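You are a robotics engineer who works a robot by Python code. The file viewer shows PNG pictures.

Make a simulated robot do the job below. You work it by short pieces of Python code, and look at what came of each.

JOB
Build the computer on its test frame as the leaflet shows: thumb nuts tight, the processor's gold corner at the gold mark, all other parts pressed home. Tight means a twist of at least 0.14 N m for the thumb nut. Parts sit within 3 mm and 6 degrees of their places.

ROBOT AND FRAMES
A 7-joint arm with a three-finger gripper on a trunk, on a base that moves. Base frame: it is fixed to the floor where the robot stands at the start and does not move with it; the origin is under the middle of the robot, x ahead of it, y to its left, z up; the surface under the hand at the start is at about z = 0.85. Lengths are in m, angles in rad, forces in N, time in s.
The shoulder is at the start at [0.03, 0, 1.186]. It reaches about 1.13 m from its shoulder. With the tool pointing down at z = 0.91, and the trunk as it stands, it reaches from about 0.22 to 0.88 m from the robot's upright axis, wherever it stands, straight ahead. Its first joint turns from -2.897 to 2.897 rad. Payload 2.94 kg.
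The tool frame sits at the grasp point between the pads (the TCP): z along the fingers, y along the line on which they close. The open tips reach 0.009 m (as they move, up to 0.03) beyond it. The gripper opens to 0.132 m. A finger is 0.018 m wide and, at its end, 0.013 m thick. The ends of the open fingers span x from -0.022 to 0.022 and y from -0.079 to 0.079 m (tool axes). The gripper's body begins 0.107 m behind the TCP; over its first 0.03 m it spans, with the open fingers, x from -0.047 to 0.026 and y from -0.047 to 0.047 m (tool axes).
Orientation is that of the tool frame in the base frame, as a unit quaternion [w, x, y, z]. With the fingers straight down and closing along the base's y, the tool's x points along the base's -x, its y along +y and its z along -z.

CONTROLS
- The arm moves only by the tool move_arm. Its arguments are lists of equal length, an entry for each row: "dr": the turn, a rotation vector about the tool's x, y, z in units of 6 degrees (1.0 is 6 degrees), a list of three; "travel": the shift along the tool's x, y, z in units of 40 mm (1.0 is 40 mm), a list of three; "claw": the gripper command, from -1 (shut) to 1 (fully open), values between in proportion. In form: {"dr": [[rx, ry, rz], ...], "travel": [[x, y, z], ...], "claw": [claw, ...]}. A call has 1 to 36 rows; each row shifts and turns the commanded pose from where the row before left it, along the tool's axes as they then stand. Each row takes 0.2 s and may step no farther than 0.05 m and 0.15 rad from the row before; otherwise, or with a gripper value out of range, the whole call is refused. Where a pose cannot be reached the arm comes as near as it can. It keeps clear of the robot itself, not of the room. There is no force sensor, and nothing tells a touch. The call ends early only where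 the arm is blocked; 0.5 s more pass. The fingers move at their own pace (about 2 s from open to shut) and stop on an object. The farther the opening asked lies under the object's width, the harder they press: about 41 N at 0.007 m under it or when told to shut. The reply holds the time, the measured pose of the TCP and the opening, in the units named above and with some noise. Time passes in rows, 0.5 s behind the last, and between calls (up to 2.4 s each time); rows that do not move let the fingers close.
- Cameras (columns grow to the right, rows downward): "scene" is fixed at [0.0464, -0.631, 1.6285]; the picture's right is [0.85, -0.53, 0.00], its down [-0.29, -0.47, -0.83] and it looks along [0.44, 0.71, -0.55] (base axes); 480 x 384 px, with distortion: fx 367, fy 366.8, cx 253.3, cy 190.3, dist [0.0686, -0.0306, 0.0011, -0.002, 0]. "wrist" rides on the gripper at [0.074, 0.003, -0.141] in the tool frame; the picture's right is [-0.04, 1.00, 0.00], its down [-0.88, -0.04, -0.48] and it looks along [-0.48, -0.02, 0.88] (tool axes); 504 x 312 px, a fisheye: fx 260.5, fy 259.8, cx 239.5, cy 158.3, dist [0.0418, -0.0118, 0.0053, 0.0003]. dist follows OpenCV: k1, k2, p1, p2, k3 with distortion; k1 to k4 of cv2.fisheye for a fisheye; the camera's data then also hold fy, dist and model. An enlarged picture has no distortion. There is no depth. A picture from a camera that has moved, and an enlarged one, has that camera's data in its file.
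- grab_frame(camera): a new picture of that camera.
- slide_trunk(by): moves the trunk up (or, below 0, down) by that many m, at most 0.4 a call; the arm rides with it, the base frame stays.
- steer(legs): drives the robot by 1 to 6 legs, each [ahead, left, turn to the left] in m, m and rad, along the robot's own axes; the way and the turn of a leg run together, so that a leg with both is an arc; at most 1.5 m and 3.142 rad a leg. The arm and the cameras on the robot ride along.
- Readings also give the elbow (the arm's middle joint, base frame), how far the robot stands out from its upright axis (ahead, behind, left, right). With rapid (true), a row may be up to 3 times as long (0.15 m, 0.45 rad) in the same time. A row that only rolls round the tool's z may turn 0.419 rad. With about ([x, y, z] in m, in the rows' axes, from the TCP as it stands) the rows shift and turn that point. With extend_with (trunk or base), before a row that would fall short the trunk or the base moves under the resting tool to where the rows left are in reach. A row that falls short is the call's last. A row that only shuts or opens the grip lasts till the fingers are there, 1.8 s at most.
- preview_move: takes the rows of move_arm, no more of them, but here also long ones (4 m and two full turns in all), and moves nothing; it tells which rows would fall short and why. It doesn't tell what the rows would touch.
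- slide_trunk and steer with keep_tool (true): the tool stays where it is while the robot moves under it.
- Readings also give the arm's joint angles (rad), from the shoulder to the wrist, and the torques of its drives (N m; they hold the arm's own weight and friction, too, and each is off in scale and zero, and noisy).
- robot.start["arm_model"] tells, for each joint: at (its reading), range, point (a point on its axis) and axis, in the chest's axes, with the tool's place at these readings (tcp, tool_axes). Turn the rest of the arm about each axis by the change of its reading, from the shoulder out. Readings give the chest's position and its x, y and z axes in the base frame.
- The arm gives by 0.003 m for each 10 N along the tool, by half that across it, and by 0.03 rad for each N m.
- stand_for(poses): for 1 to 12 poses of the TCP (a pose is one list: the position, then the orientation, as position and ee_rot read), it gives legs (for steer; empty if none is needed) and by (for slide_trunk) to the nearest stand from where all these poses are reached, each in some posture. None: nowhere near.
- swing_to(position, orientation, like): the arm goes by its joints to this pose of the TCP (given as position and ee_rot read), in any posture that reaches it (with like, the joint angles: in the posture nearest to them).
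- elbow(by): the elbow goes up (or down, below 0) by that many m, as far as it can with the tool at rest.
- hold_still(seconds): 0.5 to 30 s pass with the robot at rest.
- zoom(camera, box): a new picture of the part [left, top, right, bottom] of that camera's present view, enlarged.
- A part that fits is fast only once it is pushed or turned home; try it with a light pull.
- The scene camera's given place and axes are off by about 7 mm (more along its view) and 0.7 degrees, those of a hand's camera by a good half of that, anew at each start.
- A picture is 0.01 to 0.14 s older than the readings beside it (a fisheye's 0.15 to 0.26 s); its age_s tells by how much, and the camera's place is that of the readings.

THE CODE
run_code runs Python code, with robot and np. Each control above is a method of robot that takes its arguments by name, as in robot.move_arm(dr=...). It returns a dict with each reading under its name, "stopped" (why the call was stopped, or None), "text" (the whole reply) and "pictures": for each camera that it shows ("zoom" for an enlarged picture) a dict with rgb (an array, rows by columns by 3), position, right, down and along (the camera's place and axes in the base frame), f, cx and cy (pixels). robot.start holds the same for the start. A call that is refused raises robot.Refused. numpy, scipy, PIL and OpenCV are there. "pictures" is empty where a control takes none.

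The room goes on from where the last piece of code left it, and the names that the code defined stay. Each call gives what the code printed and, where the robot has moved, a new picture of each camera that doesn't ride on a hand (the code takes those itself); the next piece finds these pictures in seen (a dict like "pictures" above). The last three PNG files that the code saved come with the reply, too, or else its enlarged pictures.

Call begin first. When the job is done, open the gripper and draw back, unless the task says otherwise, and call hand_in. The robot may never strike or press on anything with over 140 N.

Request:
begin()

```text
The code runs in /workdir/runs/start0.
time: 0.0
position: [0.4731, 0.1576, 1.0893]
ee_rot: [-0.001, 0.0, 1.0, -0.001]
opening: 0.1322
joint angles: [-0.34, -0.024, 0.447, 1.854, 0.0, 0.864, 0.34]
joint torques: [-0.12, -19.72, -16.46, -9.24, 0.3, 0.79, -0.29]
elbow: [0.1475, 0.0376, 1.5966]
trunk travel left (down, up): [-0.25, 0.29]
robot x, y, heading: [-0.001, 0.0004, -0.003]
stands out: [0.535, 0.27, 0.278, 0.27]
chest position: [0.0043, 0.002, 1.1852]
chest axes: [[1.0, 0.0, -0.0034], [0.0, 1.0, -0.0019], [0.0034, 0.0019, 1.0]]
at 0 s; pictures: scene
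```

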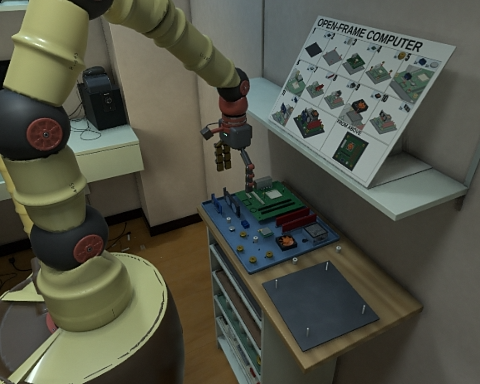

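```python
from PIL import Image
import cv2, os
print(os.getcwd())
print({k:v for k,v in robot.start.items() if k not in ('pictures','text')})
def save(p,name):
    Image.fromarray(p['rgb']).save(name)
r=robot.zoom(camera='scene',box=[265,10,465,190]); 
print(r.keys(), {k:(v if k!='rgb' else v.shape) for k,v in r['pictures']['zoom'].items()})
save(r['pictures']['zoom'],'a.png')
r=robot.zoom(camera='scene',box=[195,165,355,285]); save(r['pictures']['zoom'],'b.png')
r=robot.grab_frame(camera='wrist'); save(r['pictures']['wrist'],'c.png')
print({k:(v if k!='rgb' else v.shape) for k,v in r['pictures']['wrist'].items()})
```

```text
/workdir/runs/start0
{'stopped': None, 'time': 0.0, 'position': [0.4731, 0.1576, 1.0893], 'ee_rot': [-0.001, 0.0, 1.0, -0.001], 'opening': 0.1322, 'joint angles': [-0.34, -0.024, 0.447, 1.854, 0.0, 0.864, 0.34], 'joint torques': [-0.12, -19.72, -16.46, -9.24, 0.3, 0.79, -0.29], 'elbow': [0.1475, 0.0376, 1.5966], 'trunk travel left (down, up)': [-0.25, 0.29], 'robot x, y, heading': [-0.001, 0.0004, -0.003], 'stands out': [0.535, 0.27, 0.278, 0.27], 'chest position': [0.0043, 0.002, 1.1852], 'chest axes': [[1.0, 0.0, -0.0034], [0.0, 1.0, -0.0019], [0.0034, 0.0019, 1.0]], 'arm_model': {'at': [-0.33964, -0.02461, 0.44698, 1.85337, 0.00017, 0.86341, 0.33964], 'range': [[-2.86234, 2.86234], [-1.46608, 2.05949], [-0.45379, 1.65806], [0.03491, 2.56563], [-2.86234, 2.86234], [-2.00713, 2.00713], [-3.00197, 3.00197]], 'point': [[0.0266, -0.002, -0.1768], [0.026, -0.0023, 0.0012], [0.02, -0.0046, 0.2247], [0.1416, 0.0382, 0.4121], [0.262, 0.0808, 0.3586], [0.4642, 0.1524, 0.1776], [0.4646, 0.1526, 0.1076]], 'axis': [[0.0034, 0.0019, -1.0], [-0.3332, 0.9429, 0.0007], [-0.3332, 0.9429, 0.0007], [-0.3332, 0.9429, 0.0007], [0.7203, 0.2551, -0.6451], [-0.3332, 0.9429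, 0.0008], [0.0057, 0.0029, -1.0]], 'slides': [False, False, False, False, False, False, False], 'tcp': [0.4658, 0.1532, -0.0904], 'tool_axes': [[-1.0, 0.0, -0.0057], [0.0, 1.0, 0.0029], [0.0057, 0.0029, -1.0]]}}
dict_keys(['stopped', 'text', '2.16 times; it has an f, cx and cy of its own', 'pictures']) {'position': array([ 0.0464, -0.631 ,  1.6285]), 'right': array([ 0.8498, -0.527 ,  0.    ]), 'down': array([-0.2921, -0.4711, -0.8323]), 'along': array([ 0.4387,  0.7073, -0.5543]), 'f': 792.6, 'cx': 2.1, 'cy': 384.6, 'age_s': 0.043, 'rgb': (384, 480, 3)}
{'position': array([0.3997, 0.162 , 1.2303]), 'right': array([ 0.0439,  0.9991, -0.0014]), 'down': array([ 0.8788, -0.0379,  0.4758]), 'along': array([ 0.4753, -0.0221, -0.8796]), 'f': 260.5, 'cx': 239.5, 'cy': 158.3, 'fy': 259.8, 'dist': array([ 0.0418, -0.0118,  0.0053,  0.0003]), 'model': 'fisheye', 'age_s': 0.197, 'rgb': (312, 504, 3)}
at 0 s; pictures: a.png, b.png, c.png
```

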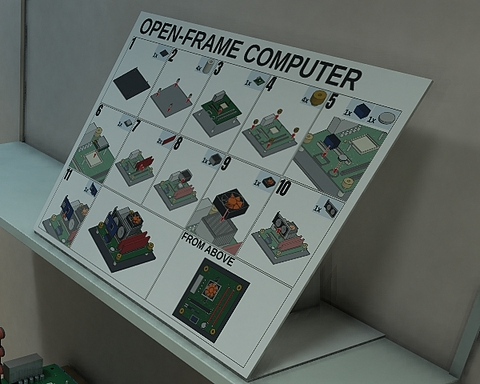

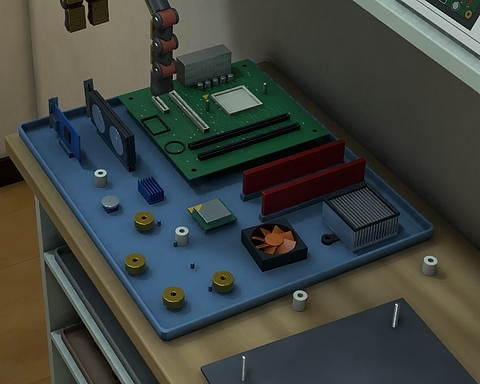

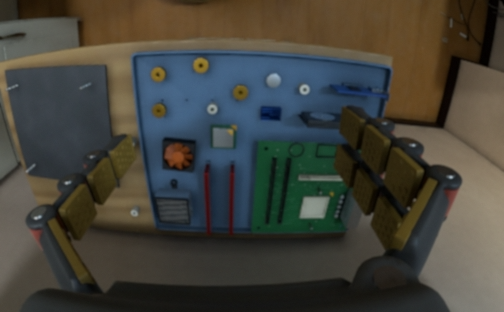

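```python
def z(cam,box,name=None):
    r=robot.zoom(camera=cam,box=box); p=r['pictures']['zoom']
    if name: save(p,name)
    return p
def up(p,s=2):
    return cv2.resize(p['rgb'],None,fx=s,fy=s,interpolation=cv2.INTER_CUBIC)
for n,b in zip('abc',[[295,20,375,84],[355,35,435,99],[270,65,350,129]]):
    p=z('scene',b); Image.fromarray(up(p)).save(n+'.png')
```

```text
at 0 s; pictures: a.png, b.png, c.png
```

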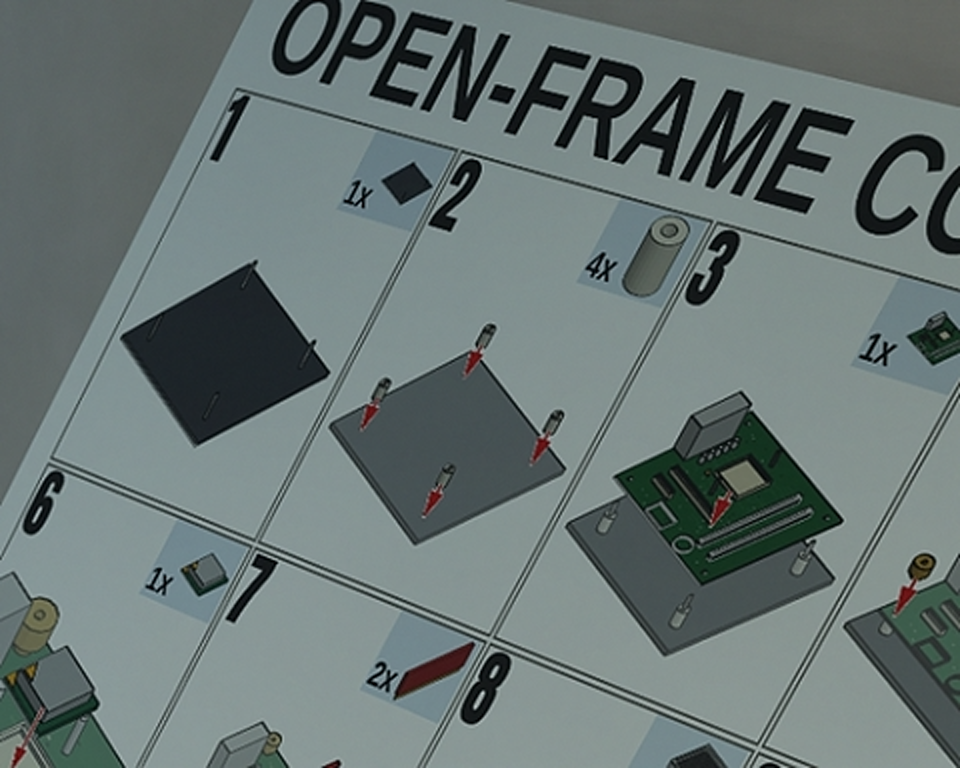

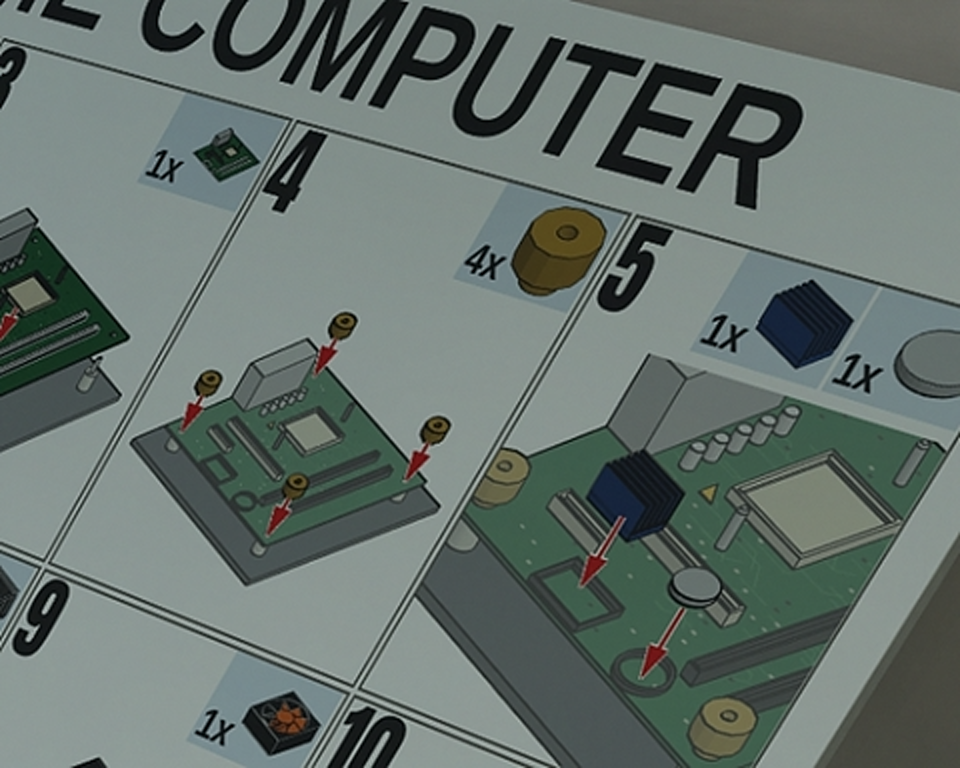

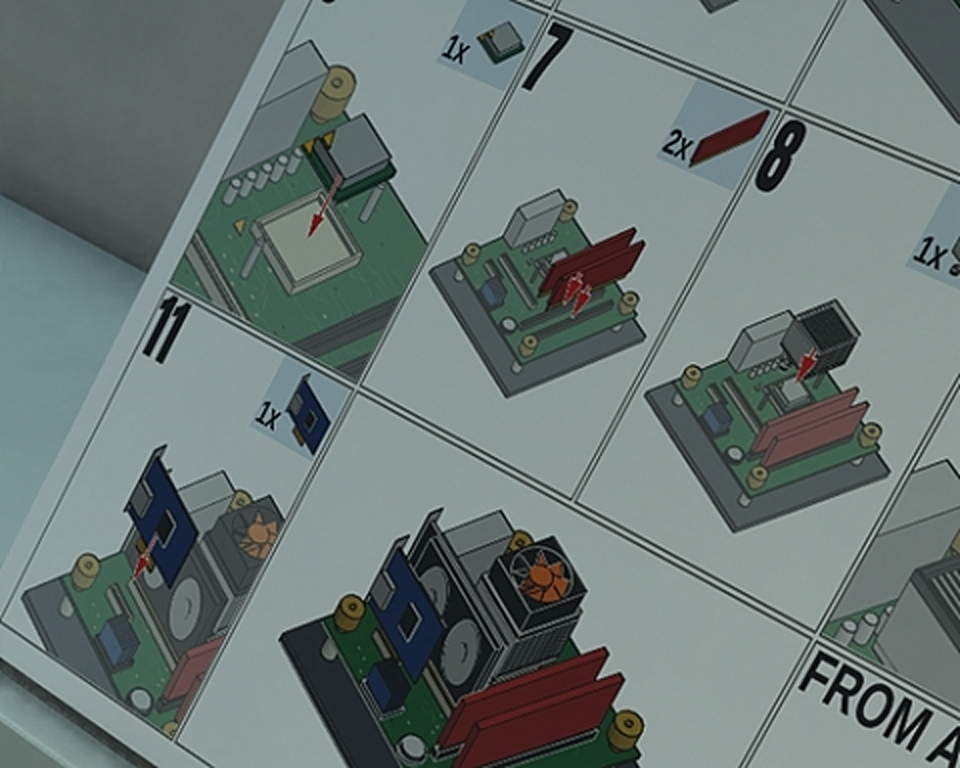

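```python
for n,b in zip('abc',[[320,80,400,144],[310,115,390,179],[280,90,340,138]]):
    p=z('scene',b); Image.fromarray(up(p)).save(n+'.png')
```

```text
at 0 s; pictures: a.png, b.png, c.png
```

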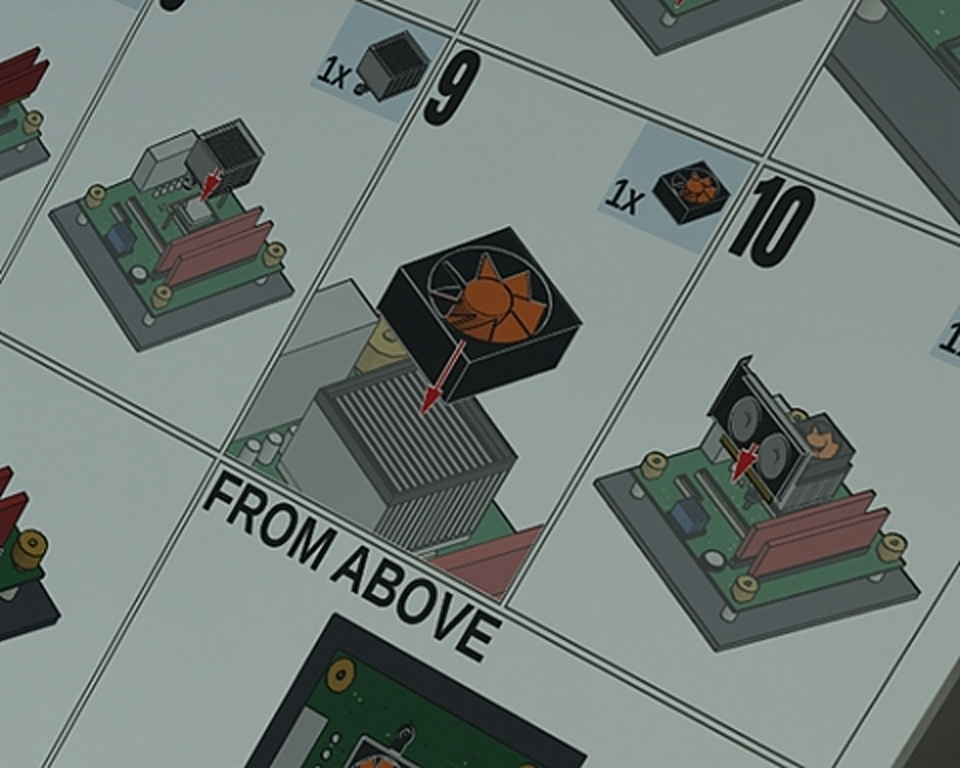

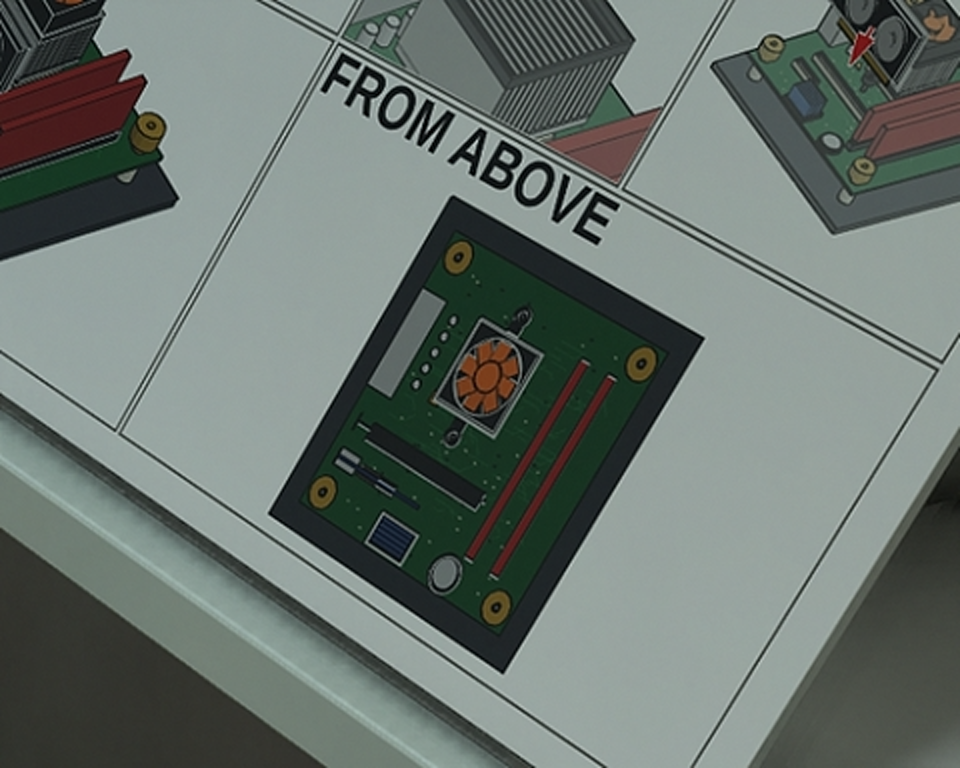

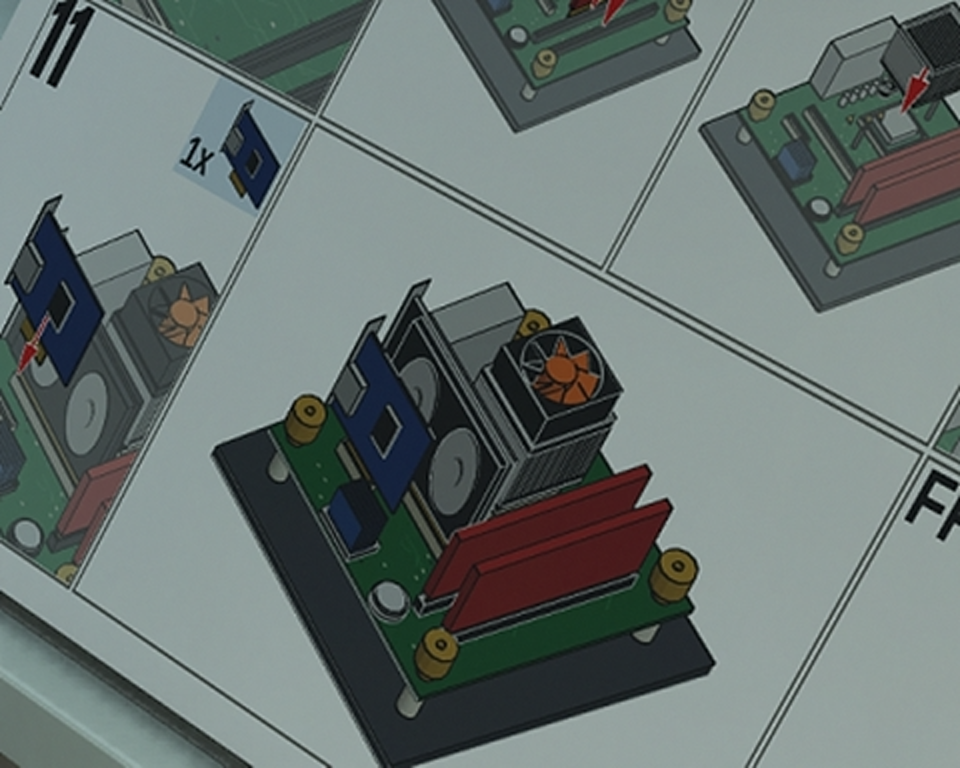

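```python
for n,b in zip('abc',[[195,185,275,249],[235,165,315,229],[260,205,345,273]]):
    p=z('scene',b); Image.fromarray(up(p)).save(n+'.png')
```

```text
at 0 s; pictures: a.png, b.png, c.png
```

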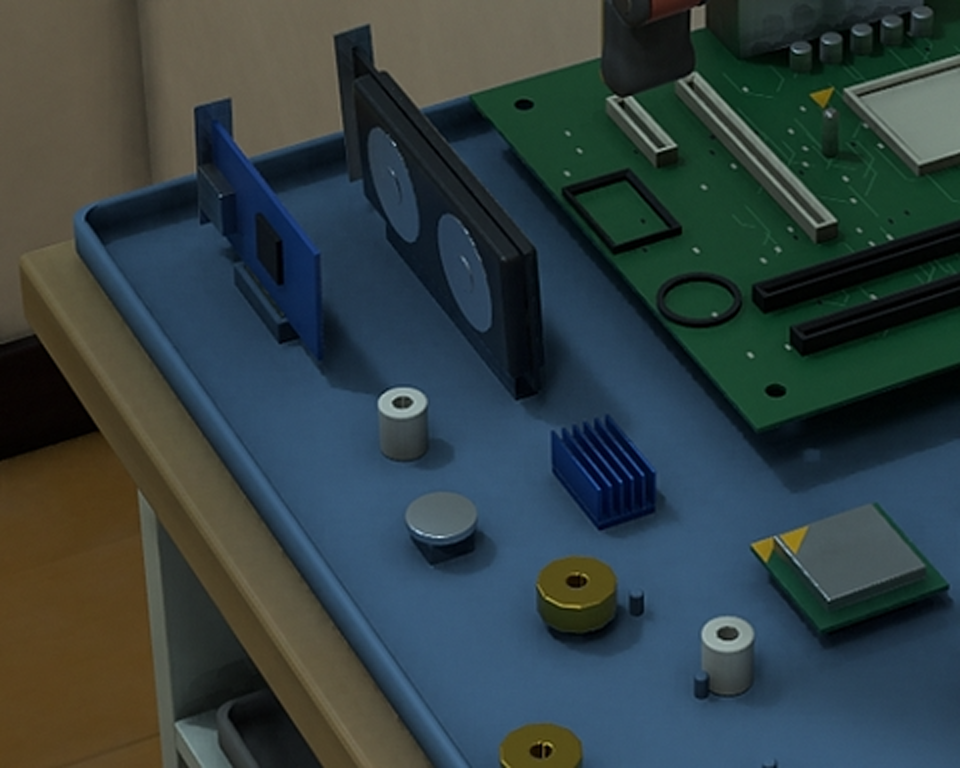

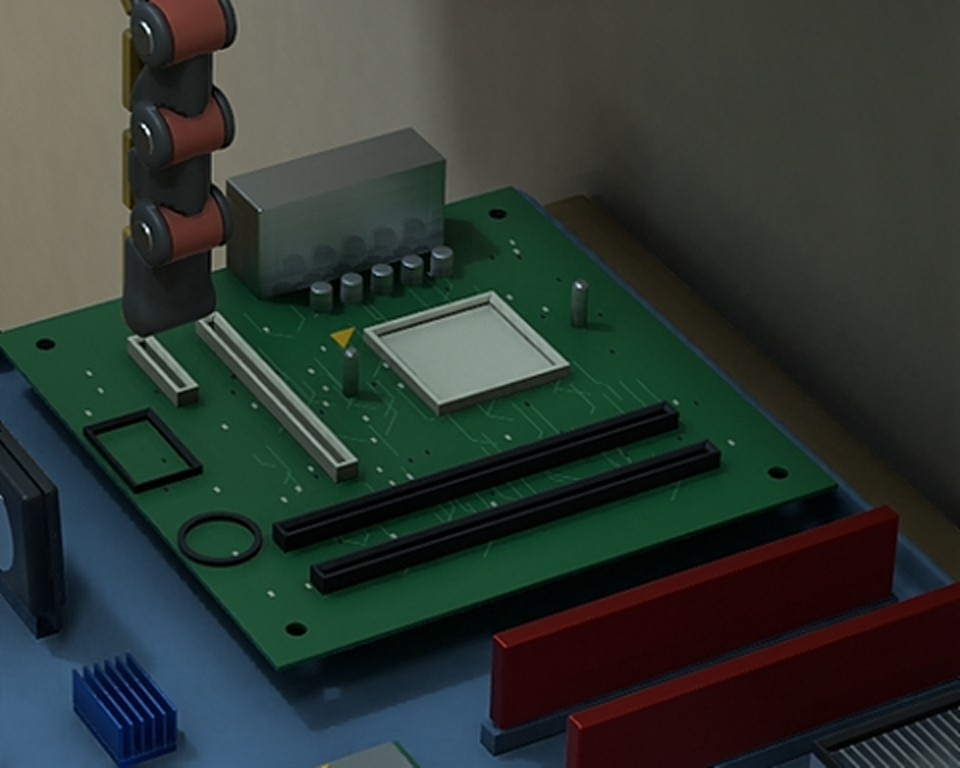

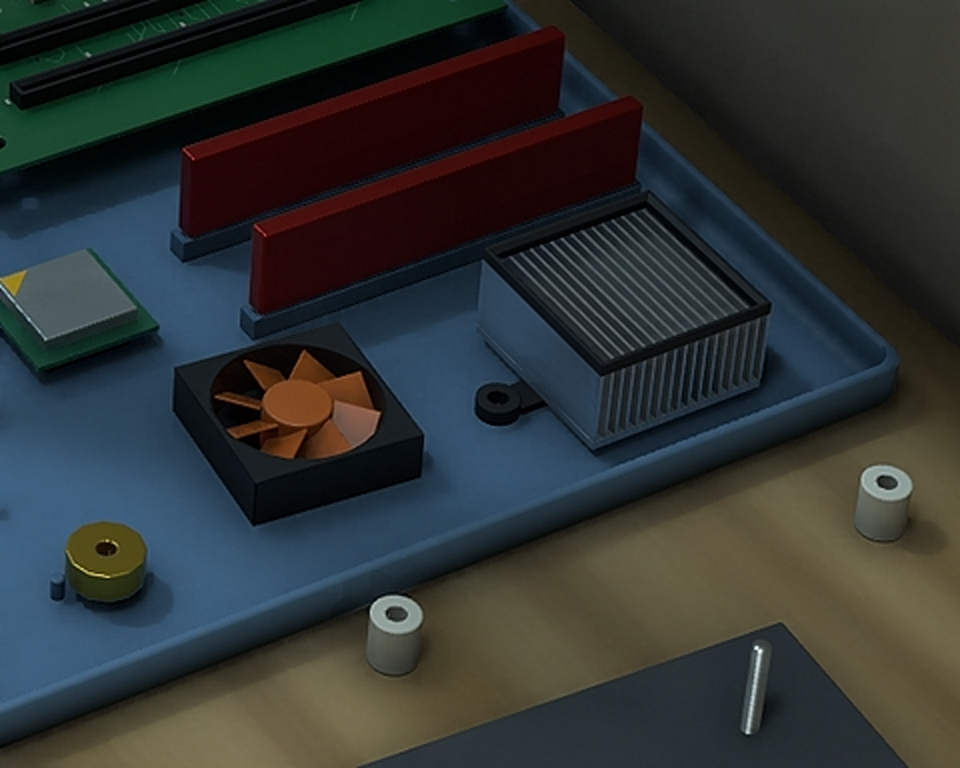

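```python
for n,b in zip('abc',[[255,245,395,357],[190,100,290,200],[220,220,300,284]]):
    p=z('scene',b); Image.fromarray(up(p)).save(n+'.png')
```

```text
at 0 s; pictures: a.png, b.png, c.png
```

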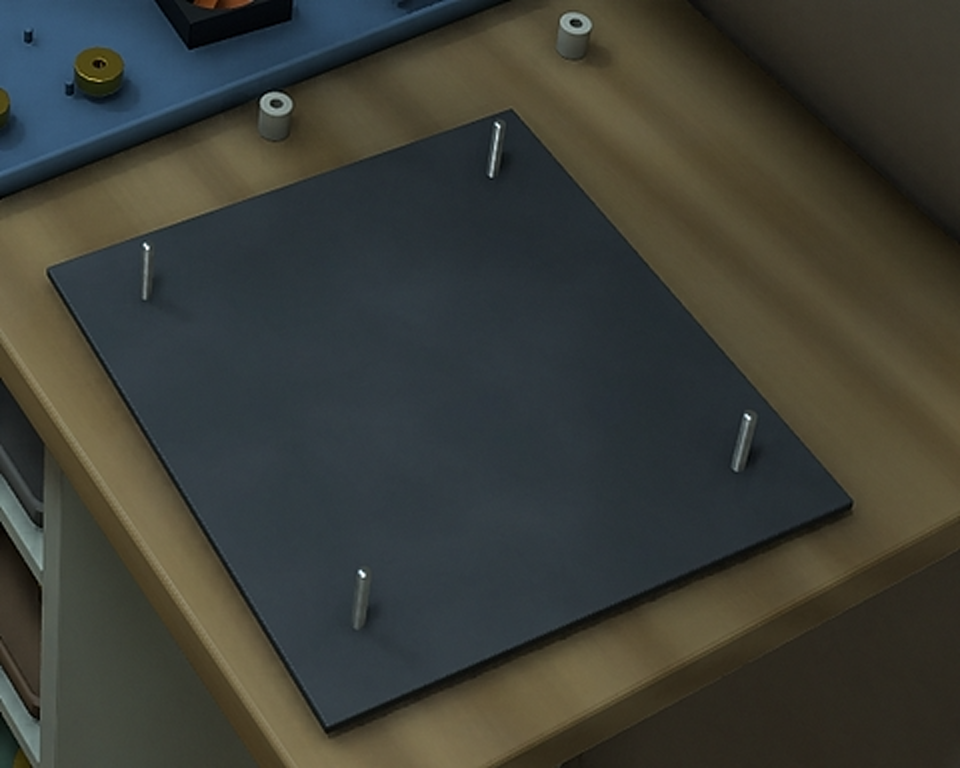

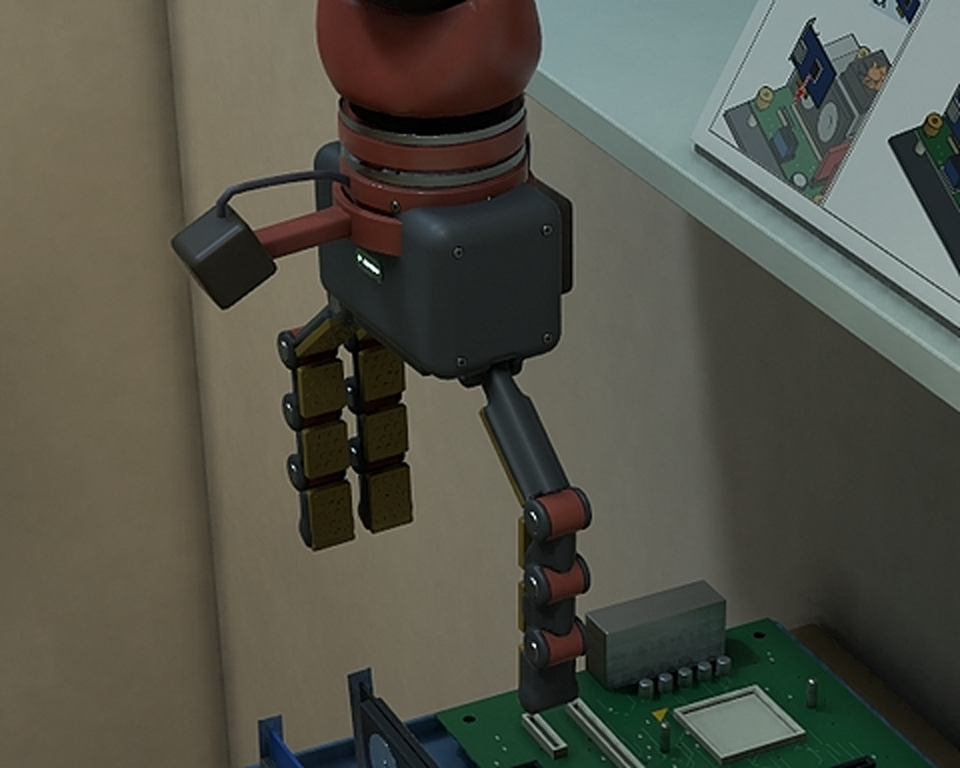

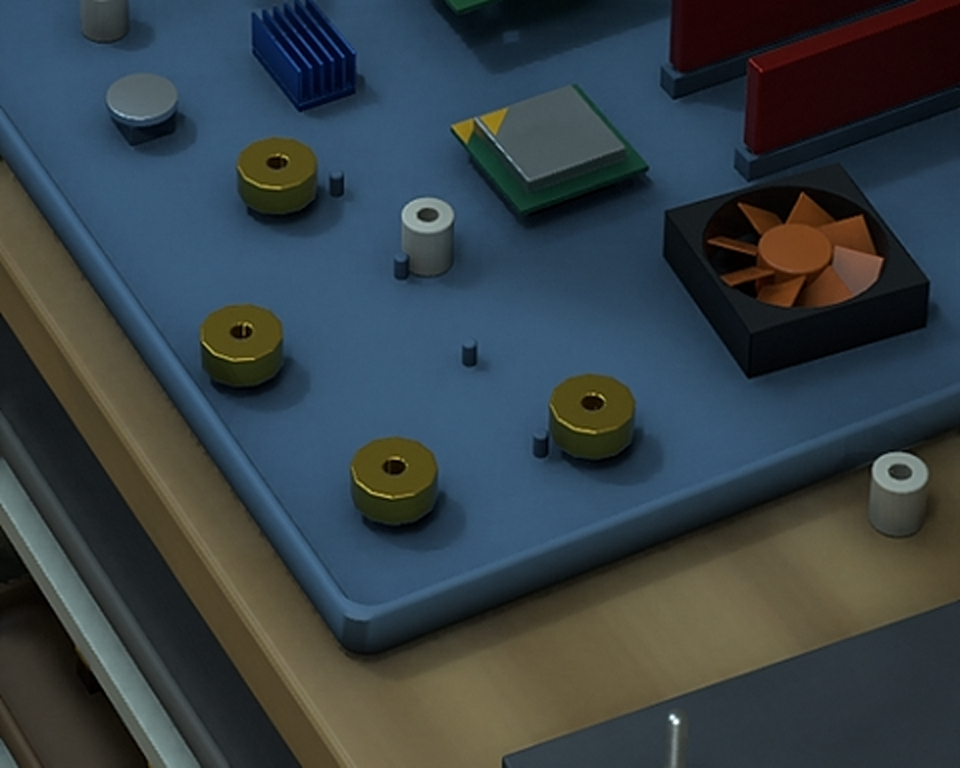

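```python
import time, pickle
from scipy.spatial.transform import Rotation as Rot
from scipy.optimize import least_squares
np.set_printoptions(precision=4,suppress=True,linewidth=150)
def q2R(q): return Rot.from_quat([q[1],q[2],q[3],q[0]]).as_matrix()
def R2q(R):
    q=Rot.from_matrix(R).as_quat(); return [q[3],q[0],q[1],q[2]]
def camR(p): return np.stack([p['right'],p['down'],p['along']],1)
def ray_cam(p,u,v):
    fx=p['f']; fy=p.get('fy',fx)
    if 'dist' in p and p['dist'] is not None:
        K=np.array([[fx,0,p['cx']],[0,fy,p['cy']],[0,0,1.]])
        pt=np.array([[[u,v]]],float)
        if p.get('model')=='fisheye': x,y=cv2.fisheye.undistortPoints(pt,K,np.array(p['dist'],float))[0,0]
        else: x,y=cv2.undistortPoints(pt,K,np.array(p['dist'],float))[0,0]
    else: x,y=(u-p['cx'])/fx,(v-p['cy'])/fy
    return np.array([x,y,1.])
def ray(p,u,v):
    d=camR(p)@ray_cam(p,u,v); return np.array(p['position']),d/np.linalg.norm(d)
def onz(p,u,v,zz):
    o,d=ray(p,u,v); return o+d*(zz-o[2])/d[2]
S0=robot.start['pictures']['scene']
print({k:v for k,v in S0.items() if k!='rgb'})
for nm,uv in dict(tblFR=(304,369),tblBR=(423,306),tblFL=(197,207),plateFR=(302,351),plateBR=(380,318),plateBL=(329,261),plateFL=(262,284),trayFR=(250,274),trayBR=(342,238),trayFL=(201,203)).items():
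    print(nm,onz(S0,*uv,0.85))
for zz in (1.0,1.1,1.15,1.2,1.25):
    print(zz,[onz(S0,*uv,zz) for uv in [(393,215),(468,187),(250,110),(255,78)]])
rs=[robot.hold_still(seconds=0.5) for i in range(6)]
for r in rs: print(r['time'],r['position'],r['ee_rot'],r['opening'],r['joint angles'],r['joint torques'],r['robot x, y, heading'],r['chest position'])
for i in range(3):
    r=robot.grab_frame(camera='wrist'); p=r['pictures']['wrist']; print(p['position'],p['right'],p['along'],r['text'])
r=robot.zoom(camera='wrist',box=[200,100,284,152]); print(r['text'],{k:(v if k!='rgb' else v.shape) for k,v in r['pictures']['zoom'].items()})
save(r['pictures']['zoom'],'a.png')
```

```text
{'position': array([ 0.0464, -0.631 ,  1.6285]), 'right': array([ 0.8498, -0.527 ,  0.    ]), 'down': array([-0.2921, -0.4711, -0.8323]), 'along': array([ 0.4387,  0.7073, -0.5543]), 'f': 367.0, 'cx': 253.3, 'cy': 190.3, 'fy': 366.8, 'dist': array([ 0.0686, -0.0306,  0.0011, -0.002 ,  0.    ]), 'model': 'radial', 'age_s': 0.043}
tblFR [ 0.385  -0.2966  0.85  ]
tblBR [ 0.751 -0.323  0.85 ]
tblFL [0.4349 0.3769 0.85  ]
plateFR [ 0.4076 -0.261   0.85  ]
plateBR [ 0.6287 -0.2918  0.85  ]
plateBL [ 0.6541 -0.0762  0.85  ]
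plateFL [ 0.4374 -0.0464  0.85  ]
trayFR [0.4284 0.0025 0.85  ]
trayBR [ 0.7585 -0.0202  0.85  ]
trayFL [0.4574 0.3917 0.85  ]
1.0 [array([ 0.8095, -0.1396,  1.    ]), array([ 1.1165, -0.1617,  1.    ]), array([0.8814, 0.7437, 1.    ]), array([1.1576, 1.1416, 1.    ])]
1.1 [array([ 0.6881, -0.2178,  1.1   ]), array([ 0.9463, -0.2364,  1.1   ]), array([0.7485, 0.5249, 1.1   ]), array([0.9808, 0.8596, 1.1   ])]
1.15 [array([ 0.6274, -0.2569,  1.15  ]), array([ 0.8611, -0.2737,  1.15  ]), array([0.6821, 0.4156, 1.15  ]), array([0.8924, 0.7185, 1.15  ])]
1.2 [array([ 0.5667, -0.296 ,  1.2   ]), array([ 0.776, -0.311,  1.2  ]), array([0.6157, 0.3062, 1.2   ]), array([0.804 , 0.5775, 1.2   ])]
1.25 [array([ 0.506 , -0.3351,  1.25  ]), array([ 0.6909, -0.3484,  1.25  ]), array([0.5493, 0.1969, 1.25  ]), array([0.7156, 0.4365, 1.25  ])]
0.5 [0.4731, 0.1578, 1.089] [-0.001, 0.0, 1.0, -0.001] 0.1322 [-0.34, -0.023, 0.447, 1.852, -0.002, 0.864, 0.342] [0.2, -19.64, -16.84, -9.66, 0.24, 0.75, -0.4] [-0.001, 0.0004, -0.003] [0.0043, 0.002, 1.1852]
1.0 [0.4731, 0.1577, 1.0892] [-0.001, 0.0, 1.0, -0.001] 0.1322 [-0.34, -0.024, 0.447, 1.852, 0.0, 0.864, 0.34] [-0.38, -19.76, -16.47, -9.12, 0.27, 0.82, -0.34] [-0.001, 0.0004, -0.003] [0.0043, 0.002, 1.1852]
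1.5 [0.4731, 0.1577, 1.0891] [-0.001, 0.0, 1.0, -0.001] 0.1322 [-0.34, -0.024, 0.447, 1.852, 0.0, 0.864, 0.34] [-0.29, -19.68, -16.83, -8.78, 0.3, 0.82, -0.33] [-0.001, 0.0004, -0.003] [0.0043, 0.002, 1.1852]
2.0 [0.4731, 0.1577, 1.0891] [-0.001, 0.0, 1.0, -0.001] 0.1322 [-0.34, -0.024, 0.447, 1.852, 0.0, 0.864, 0.34] [-0.26, -19.79, -16.9, -8.71, 0.19, 0.77, -0.42] [-0.001, 0.0004, -0.003] [0.0043, 0.002, 1.1852]
2.5 [0.4731, 0.1577, 1.0891] [-0.001, 0.0, 1.0, -0.001] 0.1322 [-0.34, -0.024, 0.447, 1.852, 0.0, 0.864, 0.34] [0.09, -20.05, -17.05, -8.83, 0.28, 0.77, -0.4] [-0.001, 0.0004, -0.003] [0.0043, 0.002, 1.1852]
3.1 [0.4731, 0.1577, 1.0891] [-0.001, 0.0, 1.0, -0.001] 0.1322 [-0.34, -0.024, 0.447, 1.852, 0.0, 0.864, 0.34] [-0.13, -19.48, -17.35, -8.68, 0.28, 0.78, -0.4] [-0.001, 0.0004, -0.003] [0.0043, 0.002, 1.1852]
[0.3998 0.1622 1.2302] [ 0.0439  0.9991 -0.0024] [ 0.4744 -0.023  -0.88  ] taken
[0.3998 0.1622 1.2302] [ 0.0439  0.9991 -0.0024] [ 0.4744 -0.023  -0.88  ] taken
[0.3998 0.1622 1.2302] [ 0.0439  0.9991 -0.0024] [ 0.4744 -0.023  -0.88  ] taken
5.86 times; it has an f, cx and cy of its own {'position': array([0.3998, 0.1622, 1.2302]), 'right': array([ 0.0439,  0.9991, -0.0024]), 'down': array([ 0.8793, -0.0374,  0.4749]), 'along': array([ 0.4744, -0.023 , -0.88  ]), 'f': 1527.8, 'cx': 236.6, 'cy': 445.8, 'age_s': 0.182, 'rgb': (504, 504, 3)}
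at 3 s; pictures: scene, a.png
```

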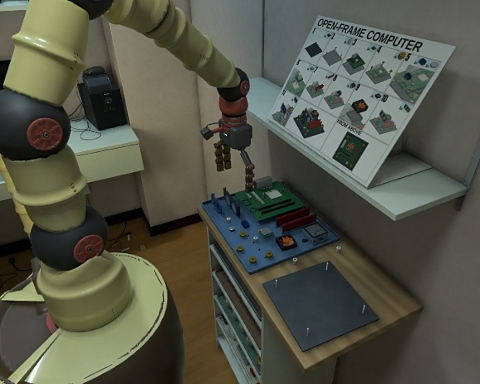

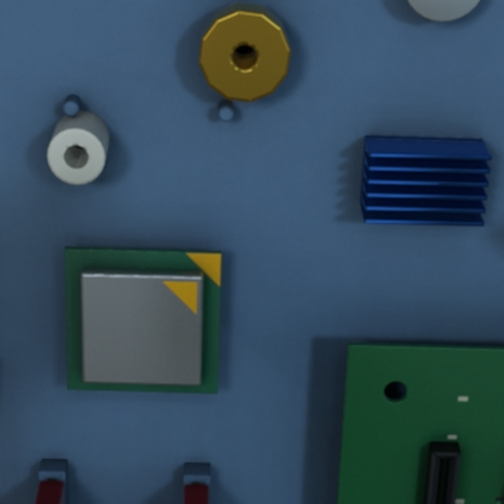

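```python
ST={'r':rs[-1],'claw':1.0}
def pose(r=None):
    r=r or ST['r']; return np.array(r['position']),q2R(r['ee_rot'])
RD=np.diag([-1.,1,-1])
def Rz(a): return Rot.from_euler('z',a,degrees=True).as_matrix()
def Ry(a): return Rot.from_euler('y',a,degrees=True).as_matrix()
def Rx(a): return Rot.from_euler('x',a,degrees=True).as_matrix()
def Rdown(yaw=0): return Rz(yaw)@RD
def clawof(w): return float(np.clip(w/0.1322*2-1,-1,1))
CMD={'p':pose()[0],'R':RD.copy()}
def mkrows(p0,R0,p1,R1,step=0.03,rstep=0.12,n=None):
    rv=Rot.from_matrix(R0.T@R1).as_rotvec()
    if n is None: n=int(max(1,np.ceil(np.linalg.norm(p1-p0)/step-1e-9),np.ceil(np.linalg.norm(rv)/rstep-1e-9)))
    dr=[];tr=[];R=R0
    for i in range(n):
        tr.append((R.T@(p1-p0)/n/0.04).tolist()); dr.append((rv/n/np.radians(6)).tolist())
        R=R@Rot.from_rotvec(rv/n).as_matrix()
    return dr,tr
def send(dr,tr,cl):
    for i in range(0,len(dr),36):
        r=robot.move_arm(dr=dr[i:i+36],travel=tr[i:i+36],claw=cl[i:i+36]); ST['r']=r
        if r['stopped']: print('STOPPED',r['stopped']); break
    return r
def go(p=None,R=None,w=None,step=0.03,rstep=0.12,n=None):
    p1=CMD['p'] if p is None else np.array(p,float); R1=CMD['R'] if R is None else R
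    if w is not None: ST['claw']=clawof(w)
    dr,tr=mkrows(CMD['p'],CMD['R'],p1,R1,step,rstep,n)
    r=send(dr,tr,[ST['claw']]*len(dr))
    CMD['p']=p1.copy();CMD['R']=R1.copy()
    return r
def err():
    p,R=pose(); return (p-CMD['p'])*1000, np.degrees(Rot.from_matrix(R@CMD['R'].T).as_rotvec())
def show(): 
    r=ST['r'];e=err(); print('t',r['time'],'p',r['position'],'open',r['opening'],'err mm',e[0].round(2),'deg',e[1].round(2),'q',r['joint angles'])
def grab(name=None):
    p=robot.grab_frame(camera='wrist')['pictures']['wrist']
    if name: Image.fromarray(up(p)).save(name)
    return p
r=go([0.42,0.16,1.2]); show(); print(r['text']); print(r.keys())
r=go([0.44,0.16,1.27],Ry(-40)@RD); show()
W1=grab('a.png')
r=go([0.42,-0.15,1.27],Ry(-40)@RD); show()
W2=grab('b.png')
```

```text
t 5.2 p [0.4162, 0.1596, 1.204] open 0.1322 err mm [-3.8 -0.4  4. ] deg [-0.11  0.11  0.  ] q [-0.387, -0.202, 0.339, 1.895, 0.0, 1.108, 0.387]
time: 5.2
position: [0.4162, 0.1596, 1.204]
ee_rot: [-0.001, 0.0, 1.0, -0.001]
opening: 0.1322
joint angles: [-0.387, -0.202, 0.339, 1.895, 0.0, 1.108, 0.387]
joint torques: [-0.05, -14.65, -15.26, -9.77, 0.34, 0.87, -0.38]
elbow: [0.0567, 0.0122, 1.6207]
joints allow a turn about the tool's z of: [2.618, -3.316]
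trunk travel left (down, up): [-0.25, 0.29]
robot x, y, heading: [-0.001, 0.0004, -0.003]
stands out: [0.477, 0.27, 0.277, 0.27]
chest position: [0.0032, 0.0019, 1.1854]
chest axes: [[1.0, 0.0, -0.0025], [0.0, 1.0, -0.0017], [0.0025, 0.0017, 1.0]]
dict_keys(['stopped', 'text', 'time', 'position', 'ee_rot', 'opening', 'joint angles', 'joint torques', 'elbow', "joints allow a turn about the tool's z of", 'trunk travel left (down, up)', 'robot x, y, heading', 'stands out', 'chest position', 'chest axes', 'pictures'])
t 6.9 p [0.4384, 0.1594, 1.2728] open 0.1322 err mm [-1.6 -0.6  2.8] deg [-0.11  0.27 -0.04] q [-0.592, -0.567, 0.412, 2.124, -0.618, 0.665, 0.988]
t 10.2 p [0.4202, -0.1501, 1.2723] open 0.1322 err mm [ 0.2 -0.1  2.3] deg [ 0.04  0.27 -0.11] q [0.606, -0.607, 0.398, 2.168, 0.616, 0.681, -0.991]
at 10 s; pictures: scene, a.png, b.png
```

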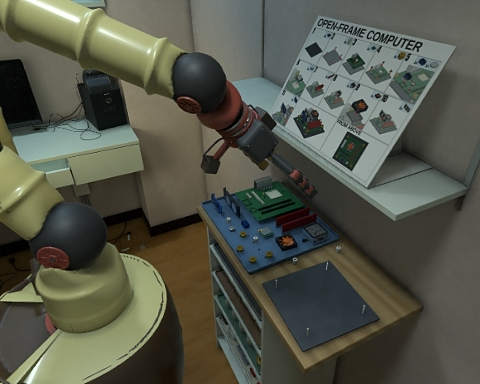

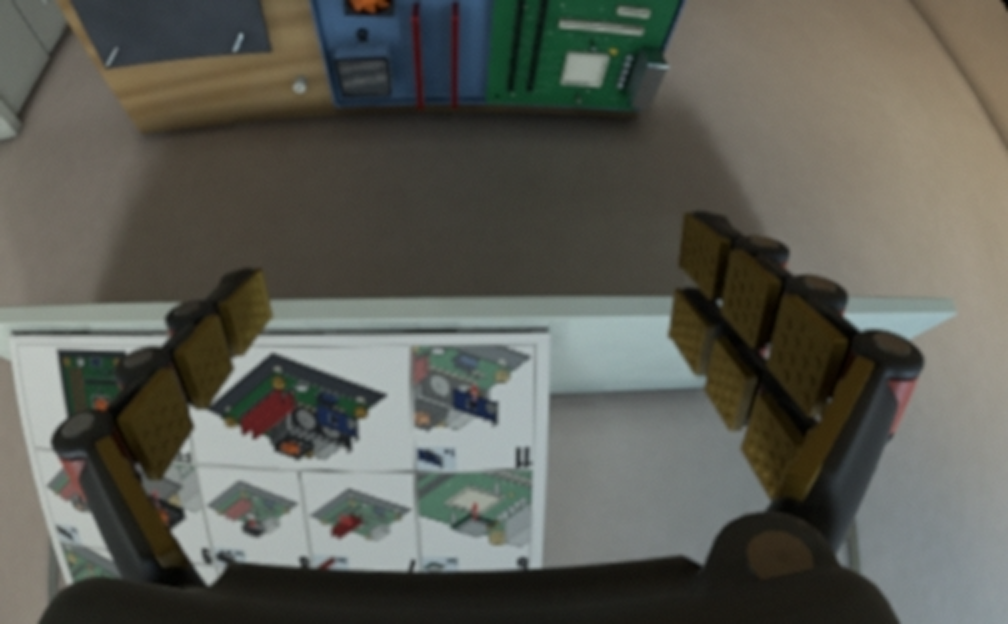

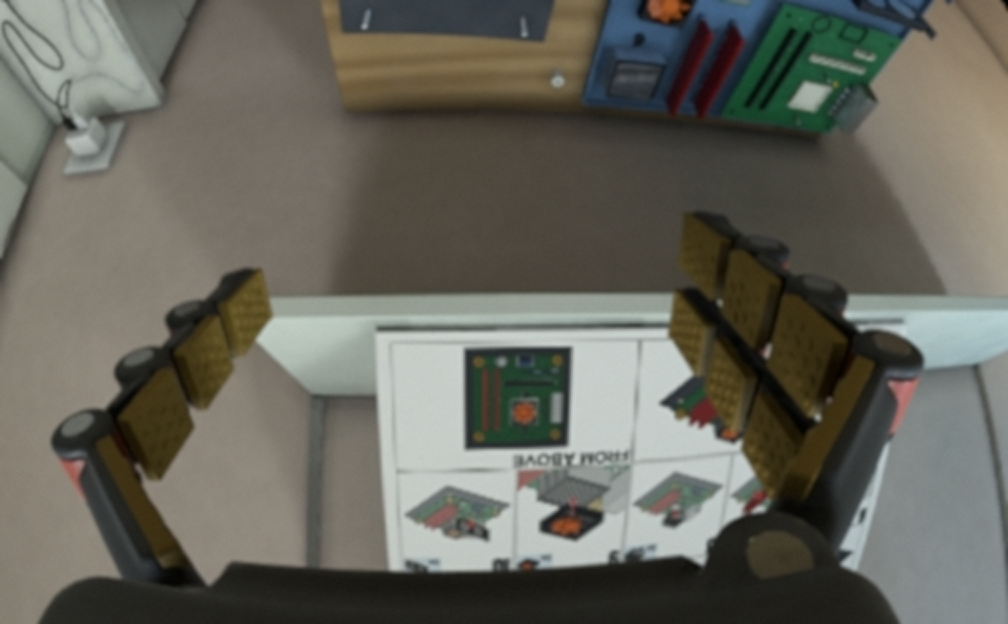

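```python
def tri(rays):
    A=np.zeros((3,3));b=np.zeros(3)
    for o,d in rays:
        M=np.eye(3)-np.outer(d,d);A+=M;b+=M@o
    x=np.linalg.solve(A,b)
    return x,[round(float(np.linalg.norm(np.cross(x-o,d)))*1000,2) for o,d in rays]
print('leaflet BL',tri([ray(W1,549/2,329/2),ray(W2,905/2,322/2),ray(S0,269,118)]))
print('leaflet BR',tri([ray(W1,12/2,332/2),ray(W2,376/2,328/2),ray(S0,367,187)]))
print('shelf back right',tri([ray(W2,312/2,395/2),ray(S0,468,187)]))
print('tbl back right',tri([ray(W1,140/2,130/2),ray(W2,345/2,110/2),ray(S0,423,306)]))
for u in (300,500,700,1000):
    print(onz(W2,u/2,316/2,1.2))
def hold(s=0.5):
    ST['r']=robot.hold_still(seconds=s); return ST['r']
for i in range(4): hold(); show()
p=z('wrist',[222,165,296,235]); Image.fromarray(cv2.rotate(up(p),cv2.ROTATE_180)).save('a.png'); LEAF=p
p=z('wrist',[190,230,370,300]); Image.fromarray(cv2.rotate(up(p),cv2.ROTATE_180)).save('b.png')
```

```text
leaflet BL (array([0.6143, 0.2031, 1.2136]), [1.11, 3.75, 4.16])
leaflet BR (array([ 0.5752, -0.2184,  1.2169]), [0.63, 1.13, 0.53])
shelf back right (array([ 0.7488, -0.3229,  1.2162]), [0.27, 0.27])
tbl back right (array([ 0.751 , -0.3225,  0.8446]), [2.72, 1.54, 3.69])
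[ 0.5879 -0.2764  1.2   ]
[ 0.6019 -0.1397  1.2   ]
[0.617  0.0092 1.2   ]
[0.6578 0.4158 1.2   ]
t 10.7 p [0.42, -0.15, 1.2725] open 0.1322 err mm [0.  0.  2.5] deg [ 0.04  0.27 -0.11] q [0.607, -0.609, 0.398, 2.168, 0.618, 0.681, -0.993]
t 11.2 p [0.42, -0.15, 1.2725] open 0.1322 err mm [0.  0.  2.5] deg [0.   0.27 0.  ] q [0.607, -0.609, 0.398, 2.168, 0.618, 0.681, -0.993]
t 11.8 p [0.42, -0.15, 1.2725] open 0.1322 err mm [0.  0.  2.5] deg [0.   0.27 0.  ] q [0.607, -0.609, 0.398, 2.168, 0.618, 0.681, -0.993]
t 12.3 p [0.42, -0.15, 1.2725] open 0.1322 err mm [0.  0.  2.5] deg [0.   0.27 0.  ] q [0.607, -0.609, 0.398, 2.168, 0.618, 0.681, -0.993]
at 12 s; pictures: scene, a.png, b.png
```

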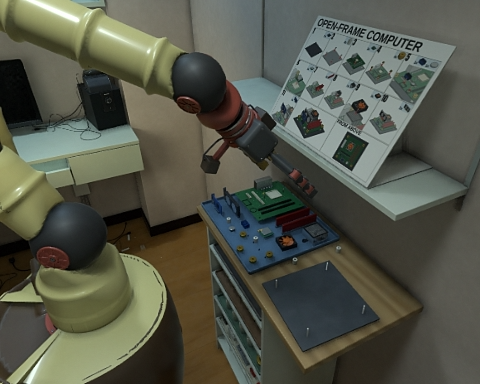

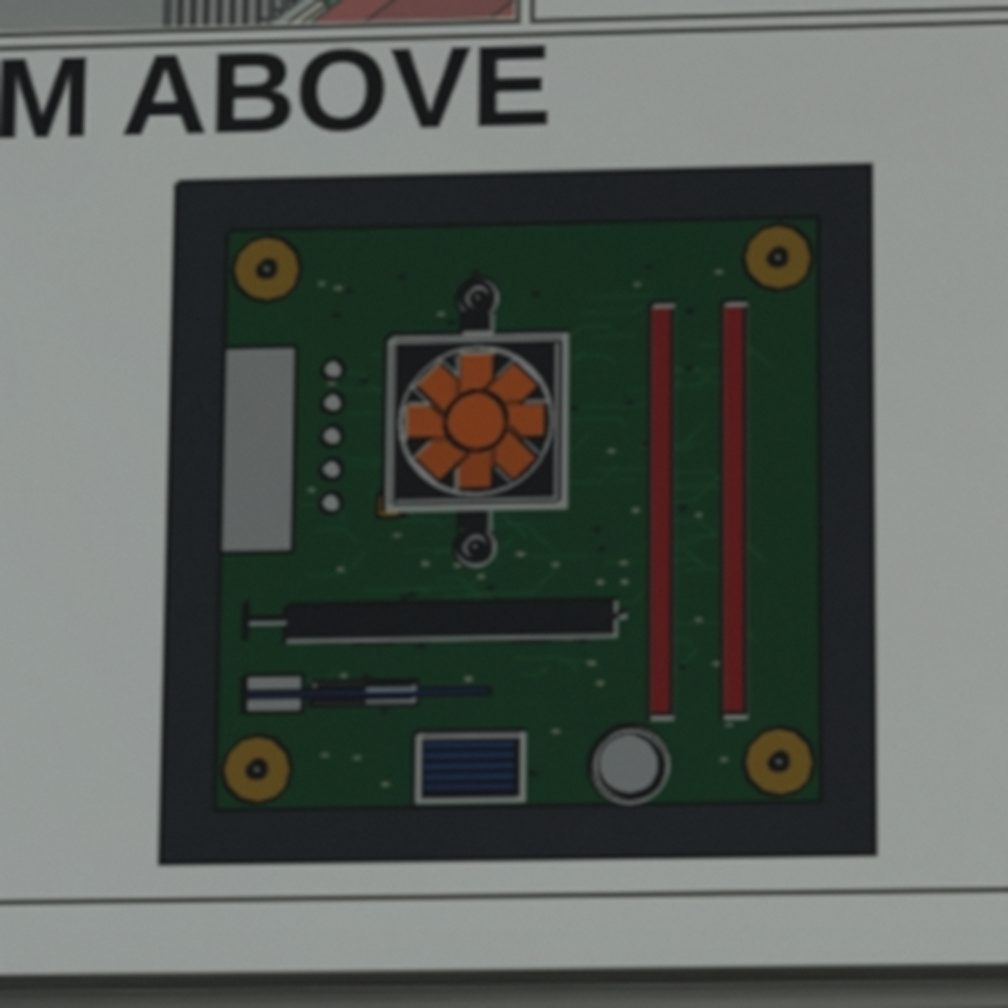

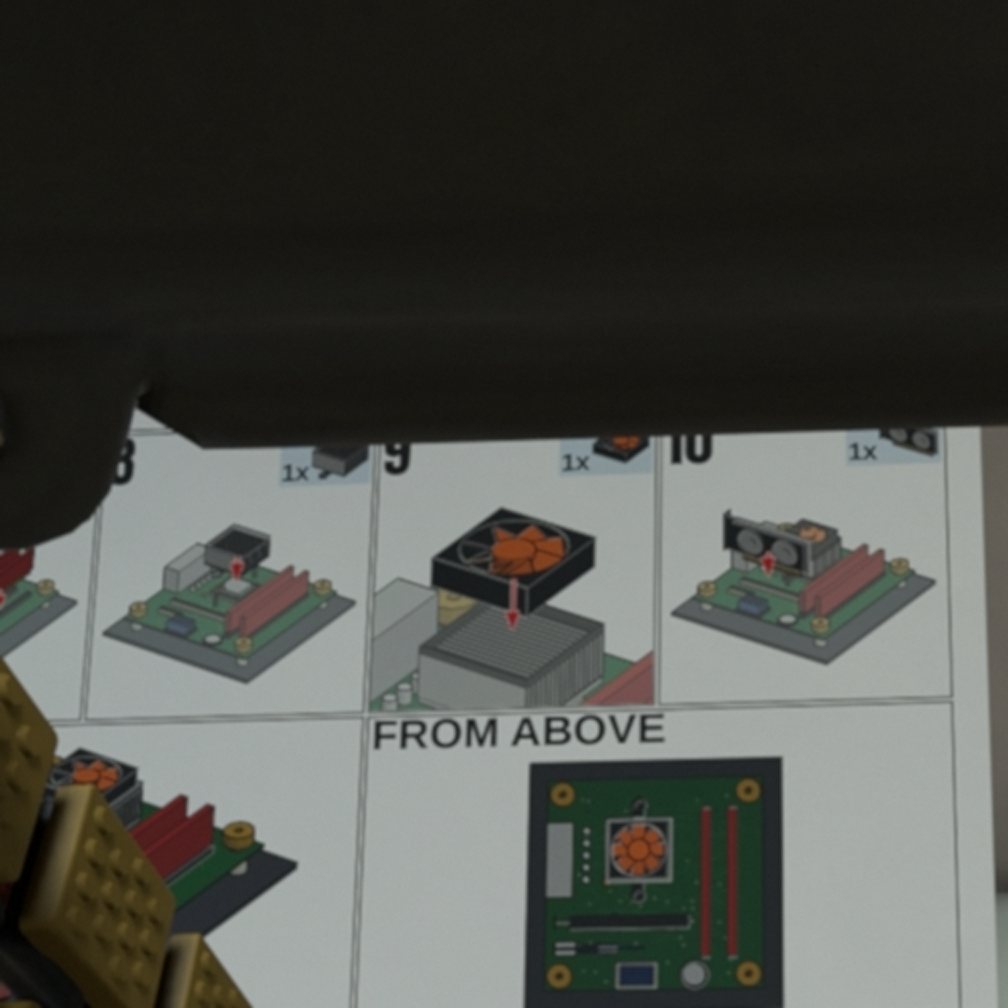

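```python
AM=robot.start['arm_model']
def fk(q,chest_p=None,chest_R=None):
    # returns joint points, tcp, tool R in base frame
    T=np.eye(4); pts=[]
    for i in range(7):
        pt=np.array(AM['point'][i]);ax=np.array(AM['axis'][i]);ax=ax/np.linalg.norm(ax)
        pts.append(T[:3,:3]@pt+T[:3,3])
        R=Rot.from_rotvec(ax*(q[i]-AM['at'][i])).as_matrix()
        M=np.eye(4);M[:3,:3]=R;M[:3,3]=pt-R@pt
        T=T@M
    tcp=T[:3,:3]@np.array(AM['tcp'])+T[:3,3]; Rt=T[:3,:3]@np.array(AM['tool_axes']).T
    if chest_p is None: chest_p=np.array(ST['r']['chest position']); chest_R=np.array(ST['r']['chest axes']).T
    return np.array([chest_R@x+chest_p for x in pts]),chest_R@tcp+chest_p,chest_R@Rt
def proj(p,X):
    X=np.atleast_2d(X); c=(X-np.array(p['position']))@camR(p)
    fx=p['f']; fy=p.get('fy',fx)
    if 'dist' in p:
        K=np.array([[fx,0,p['cx']],[0,fy,p['cy']],[0,0,1.]])
        if p.get('model')=='fisheye': return cv2.fisheye.projectPoints(c[:,None,:].astype(float),np.zeros(3),np.zeros(3),K,np.array(p['dist'],float))[0][:,0]
        return cv2.projectPoints(c.astype(float),np.zeros(3),np.zeros(3),K,np.array(p['dist'],float))[0][:,0]
    return np.stack([c[:,0]/c[:,2]*fx+p['cx'],c[:,1]/c[:,2]*fy+p['cy']],1)
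J,tcp,Rt=fk(ST['r']['joint angles']); print(J,tcp,ST['r']['elbow'])
p=z('scene',[100,20,330,204]); im=up(p).copy()
for X,rad in [(J[5],0.04),(J[6],0.04),(J[5]*0.7+J[4]*0.3,0.035),(J[5]*0.3+J[4]*0.7,0.035),(tcp,0.005)]:
    uv=proj(p,X)[0]*2; dep=(X-p['position'])@p['along']
    cv2.circle(im,tuple(int(v) for v in uv),int(rad/dep*p['f']*2),(0,255,0),1)
Image.fromarray(im).save('a.png')
go([0.44,-0.15,1.15],Rdown(-5.3)); show()
go([0.47,-0.15,0.99]); hold(); show()
W=grab('b.png')
p=z('scene',[330,150,480,270]); Image.fromarray(up(p)).save('c.png'); SH1=p
```

```text
[[ 0.0282 -0.0013  1.0088]
 [ 0.0278 -0.0015  1.1868]
 [-0.0777  0.0712  1.37  ]
 [-0.0833  0.0744  1.5973]
 [ 0.0301 -0.0043  1.5862]
 [ 0.2439 -0.1525  1.4808]
 [ 0.2889 -0.1524  1.4272]] [ 0.4161 -0.1524  1.2755] [-0.077, 0.0764, 1.5971]
t 14.0 p [0.439, -0.1519, 1.1539] open 0.1322 err mm [-1.  -1.9  3.9] deg [-0.11  0.12 -0.09] q [0.354, -0.131, 0.374, 1.908, -0.003, 0.991, -0.26]
t 16.9 p [0.4698, -0.1547, 0.9925] open 0.1322 err mm [-0.2 -4.7  2.5] deg [-0.11  0.12 -0.09] q [0.337, 0.073, 0.541, 1.88, -0.003, 0.646, -0.241]
at 17 s; pictures: scene, a.png, b.png, c.png
```

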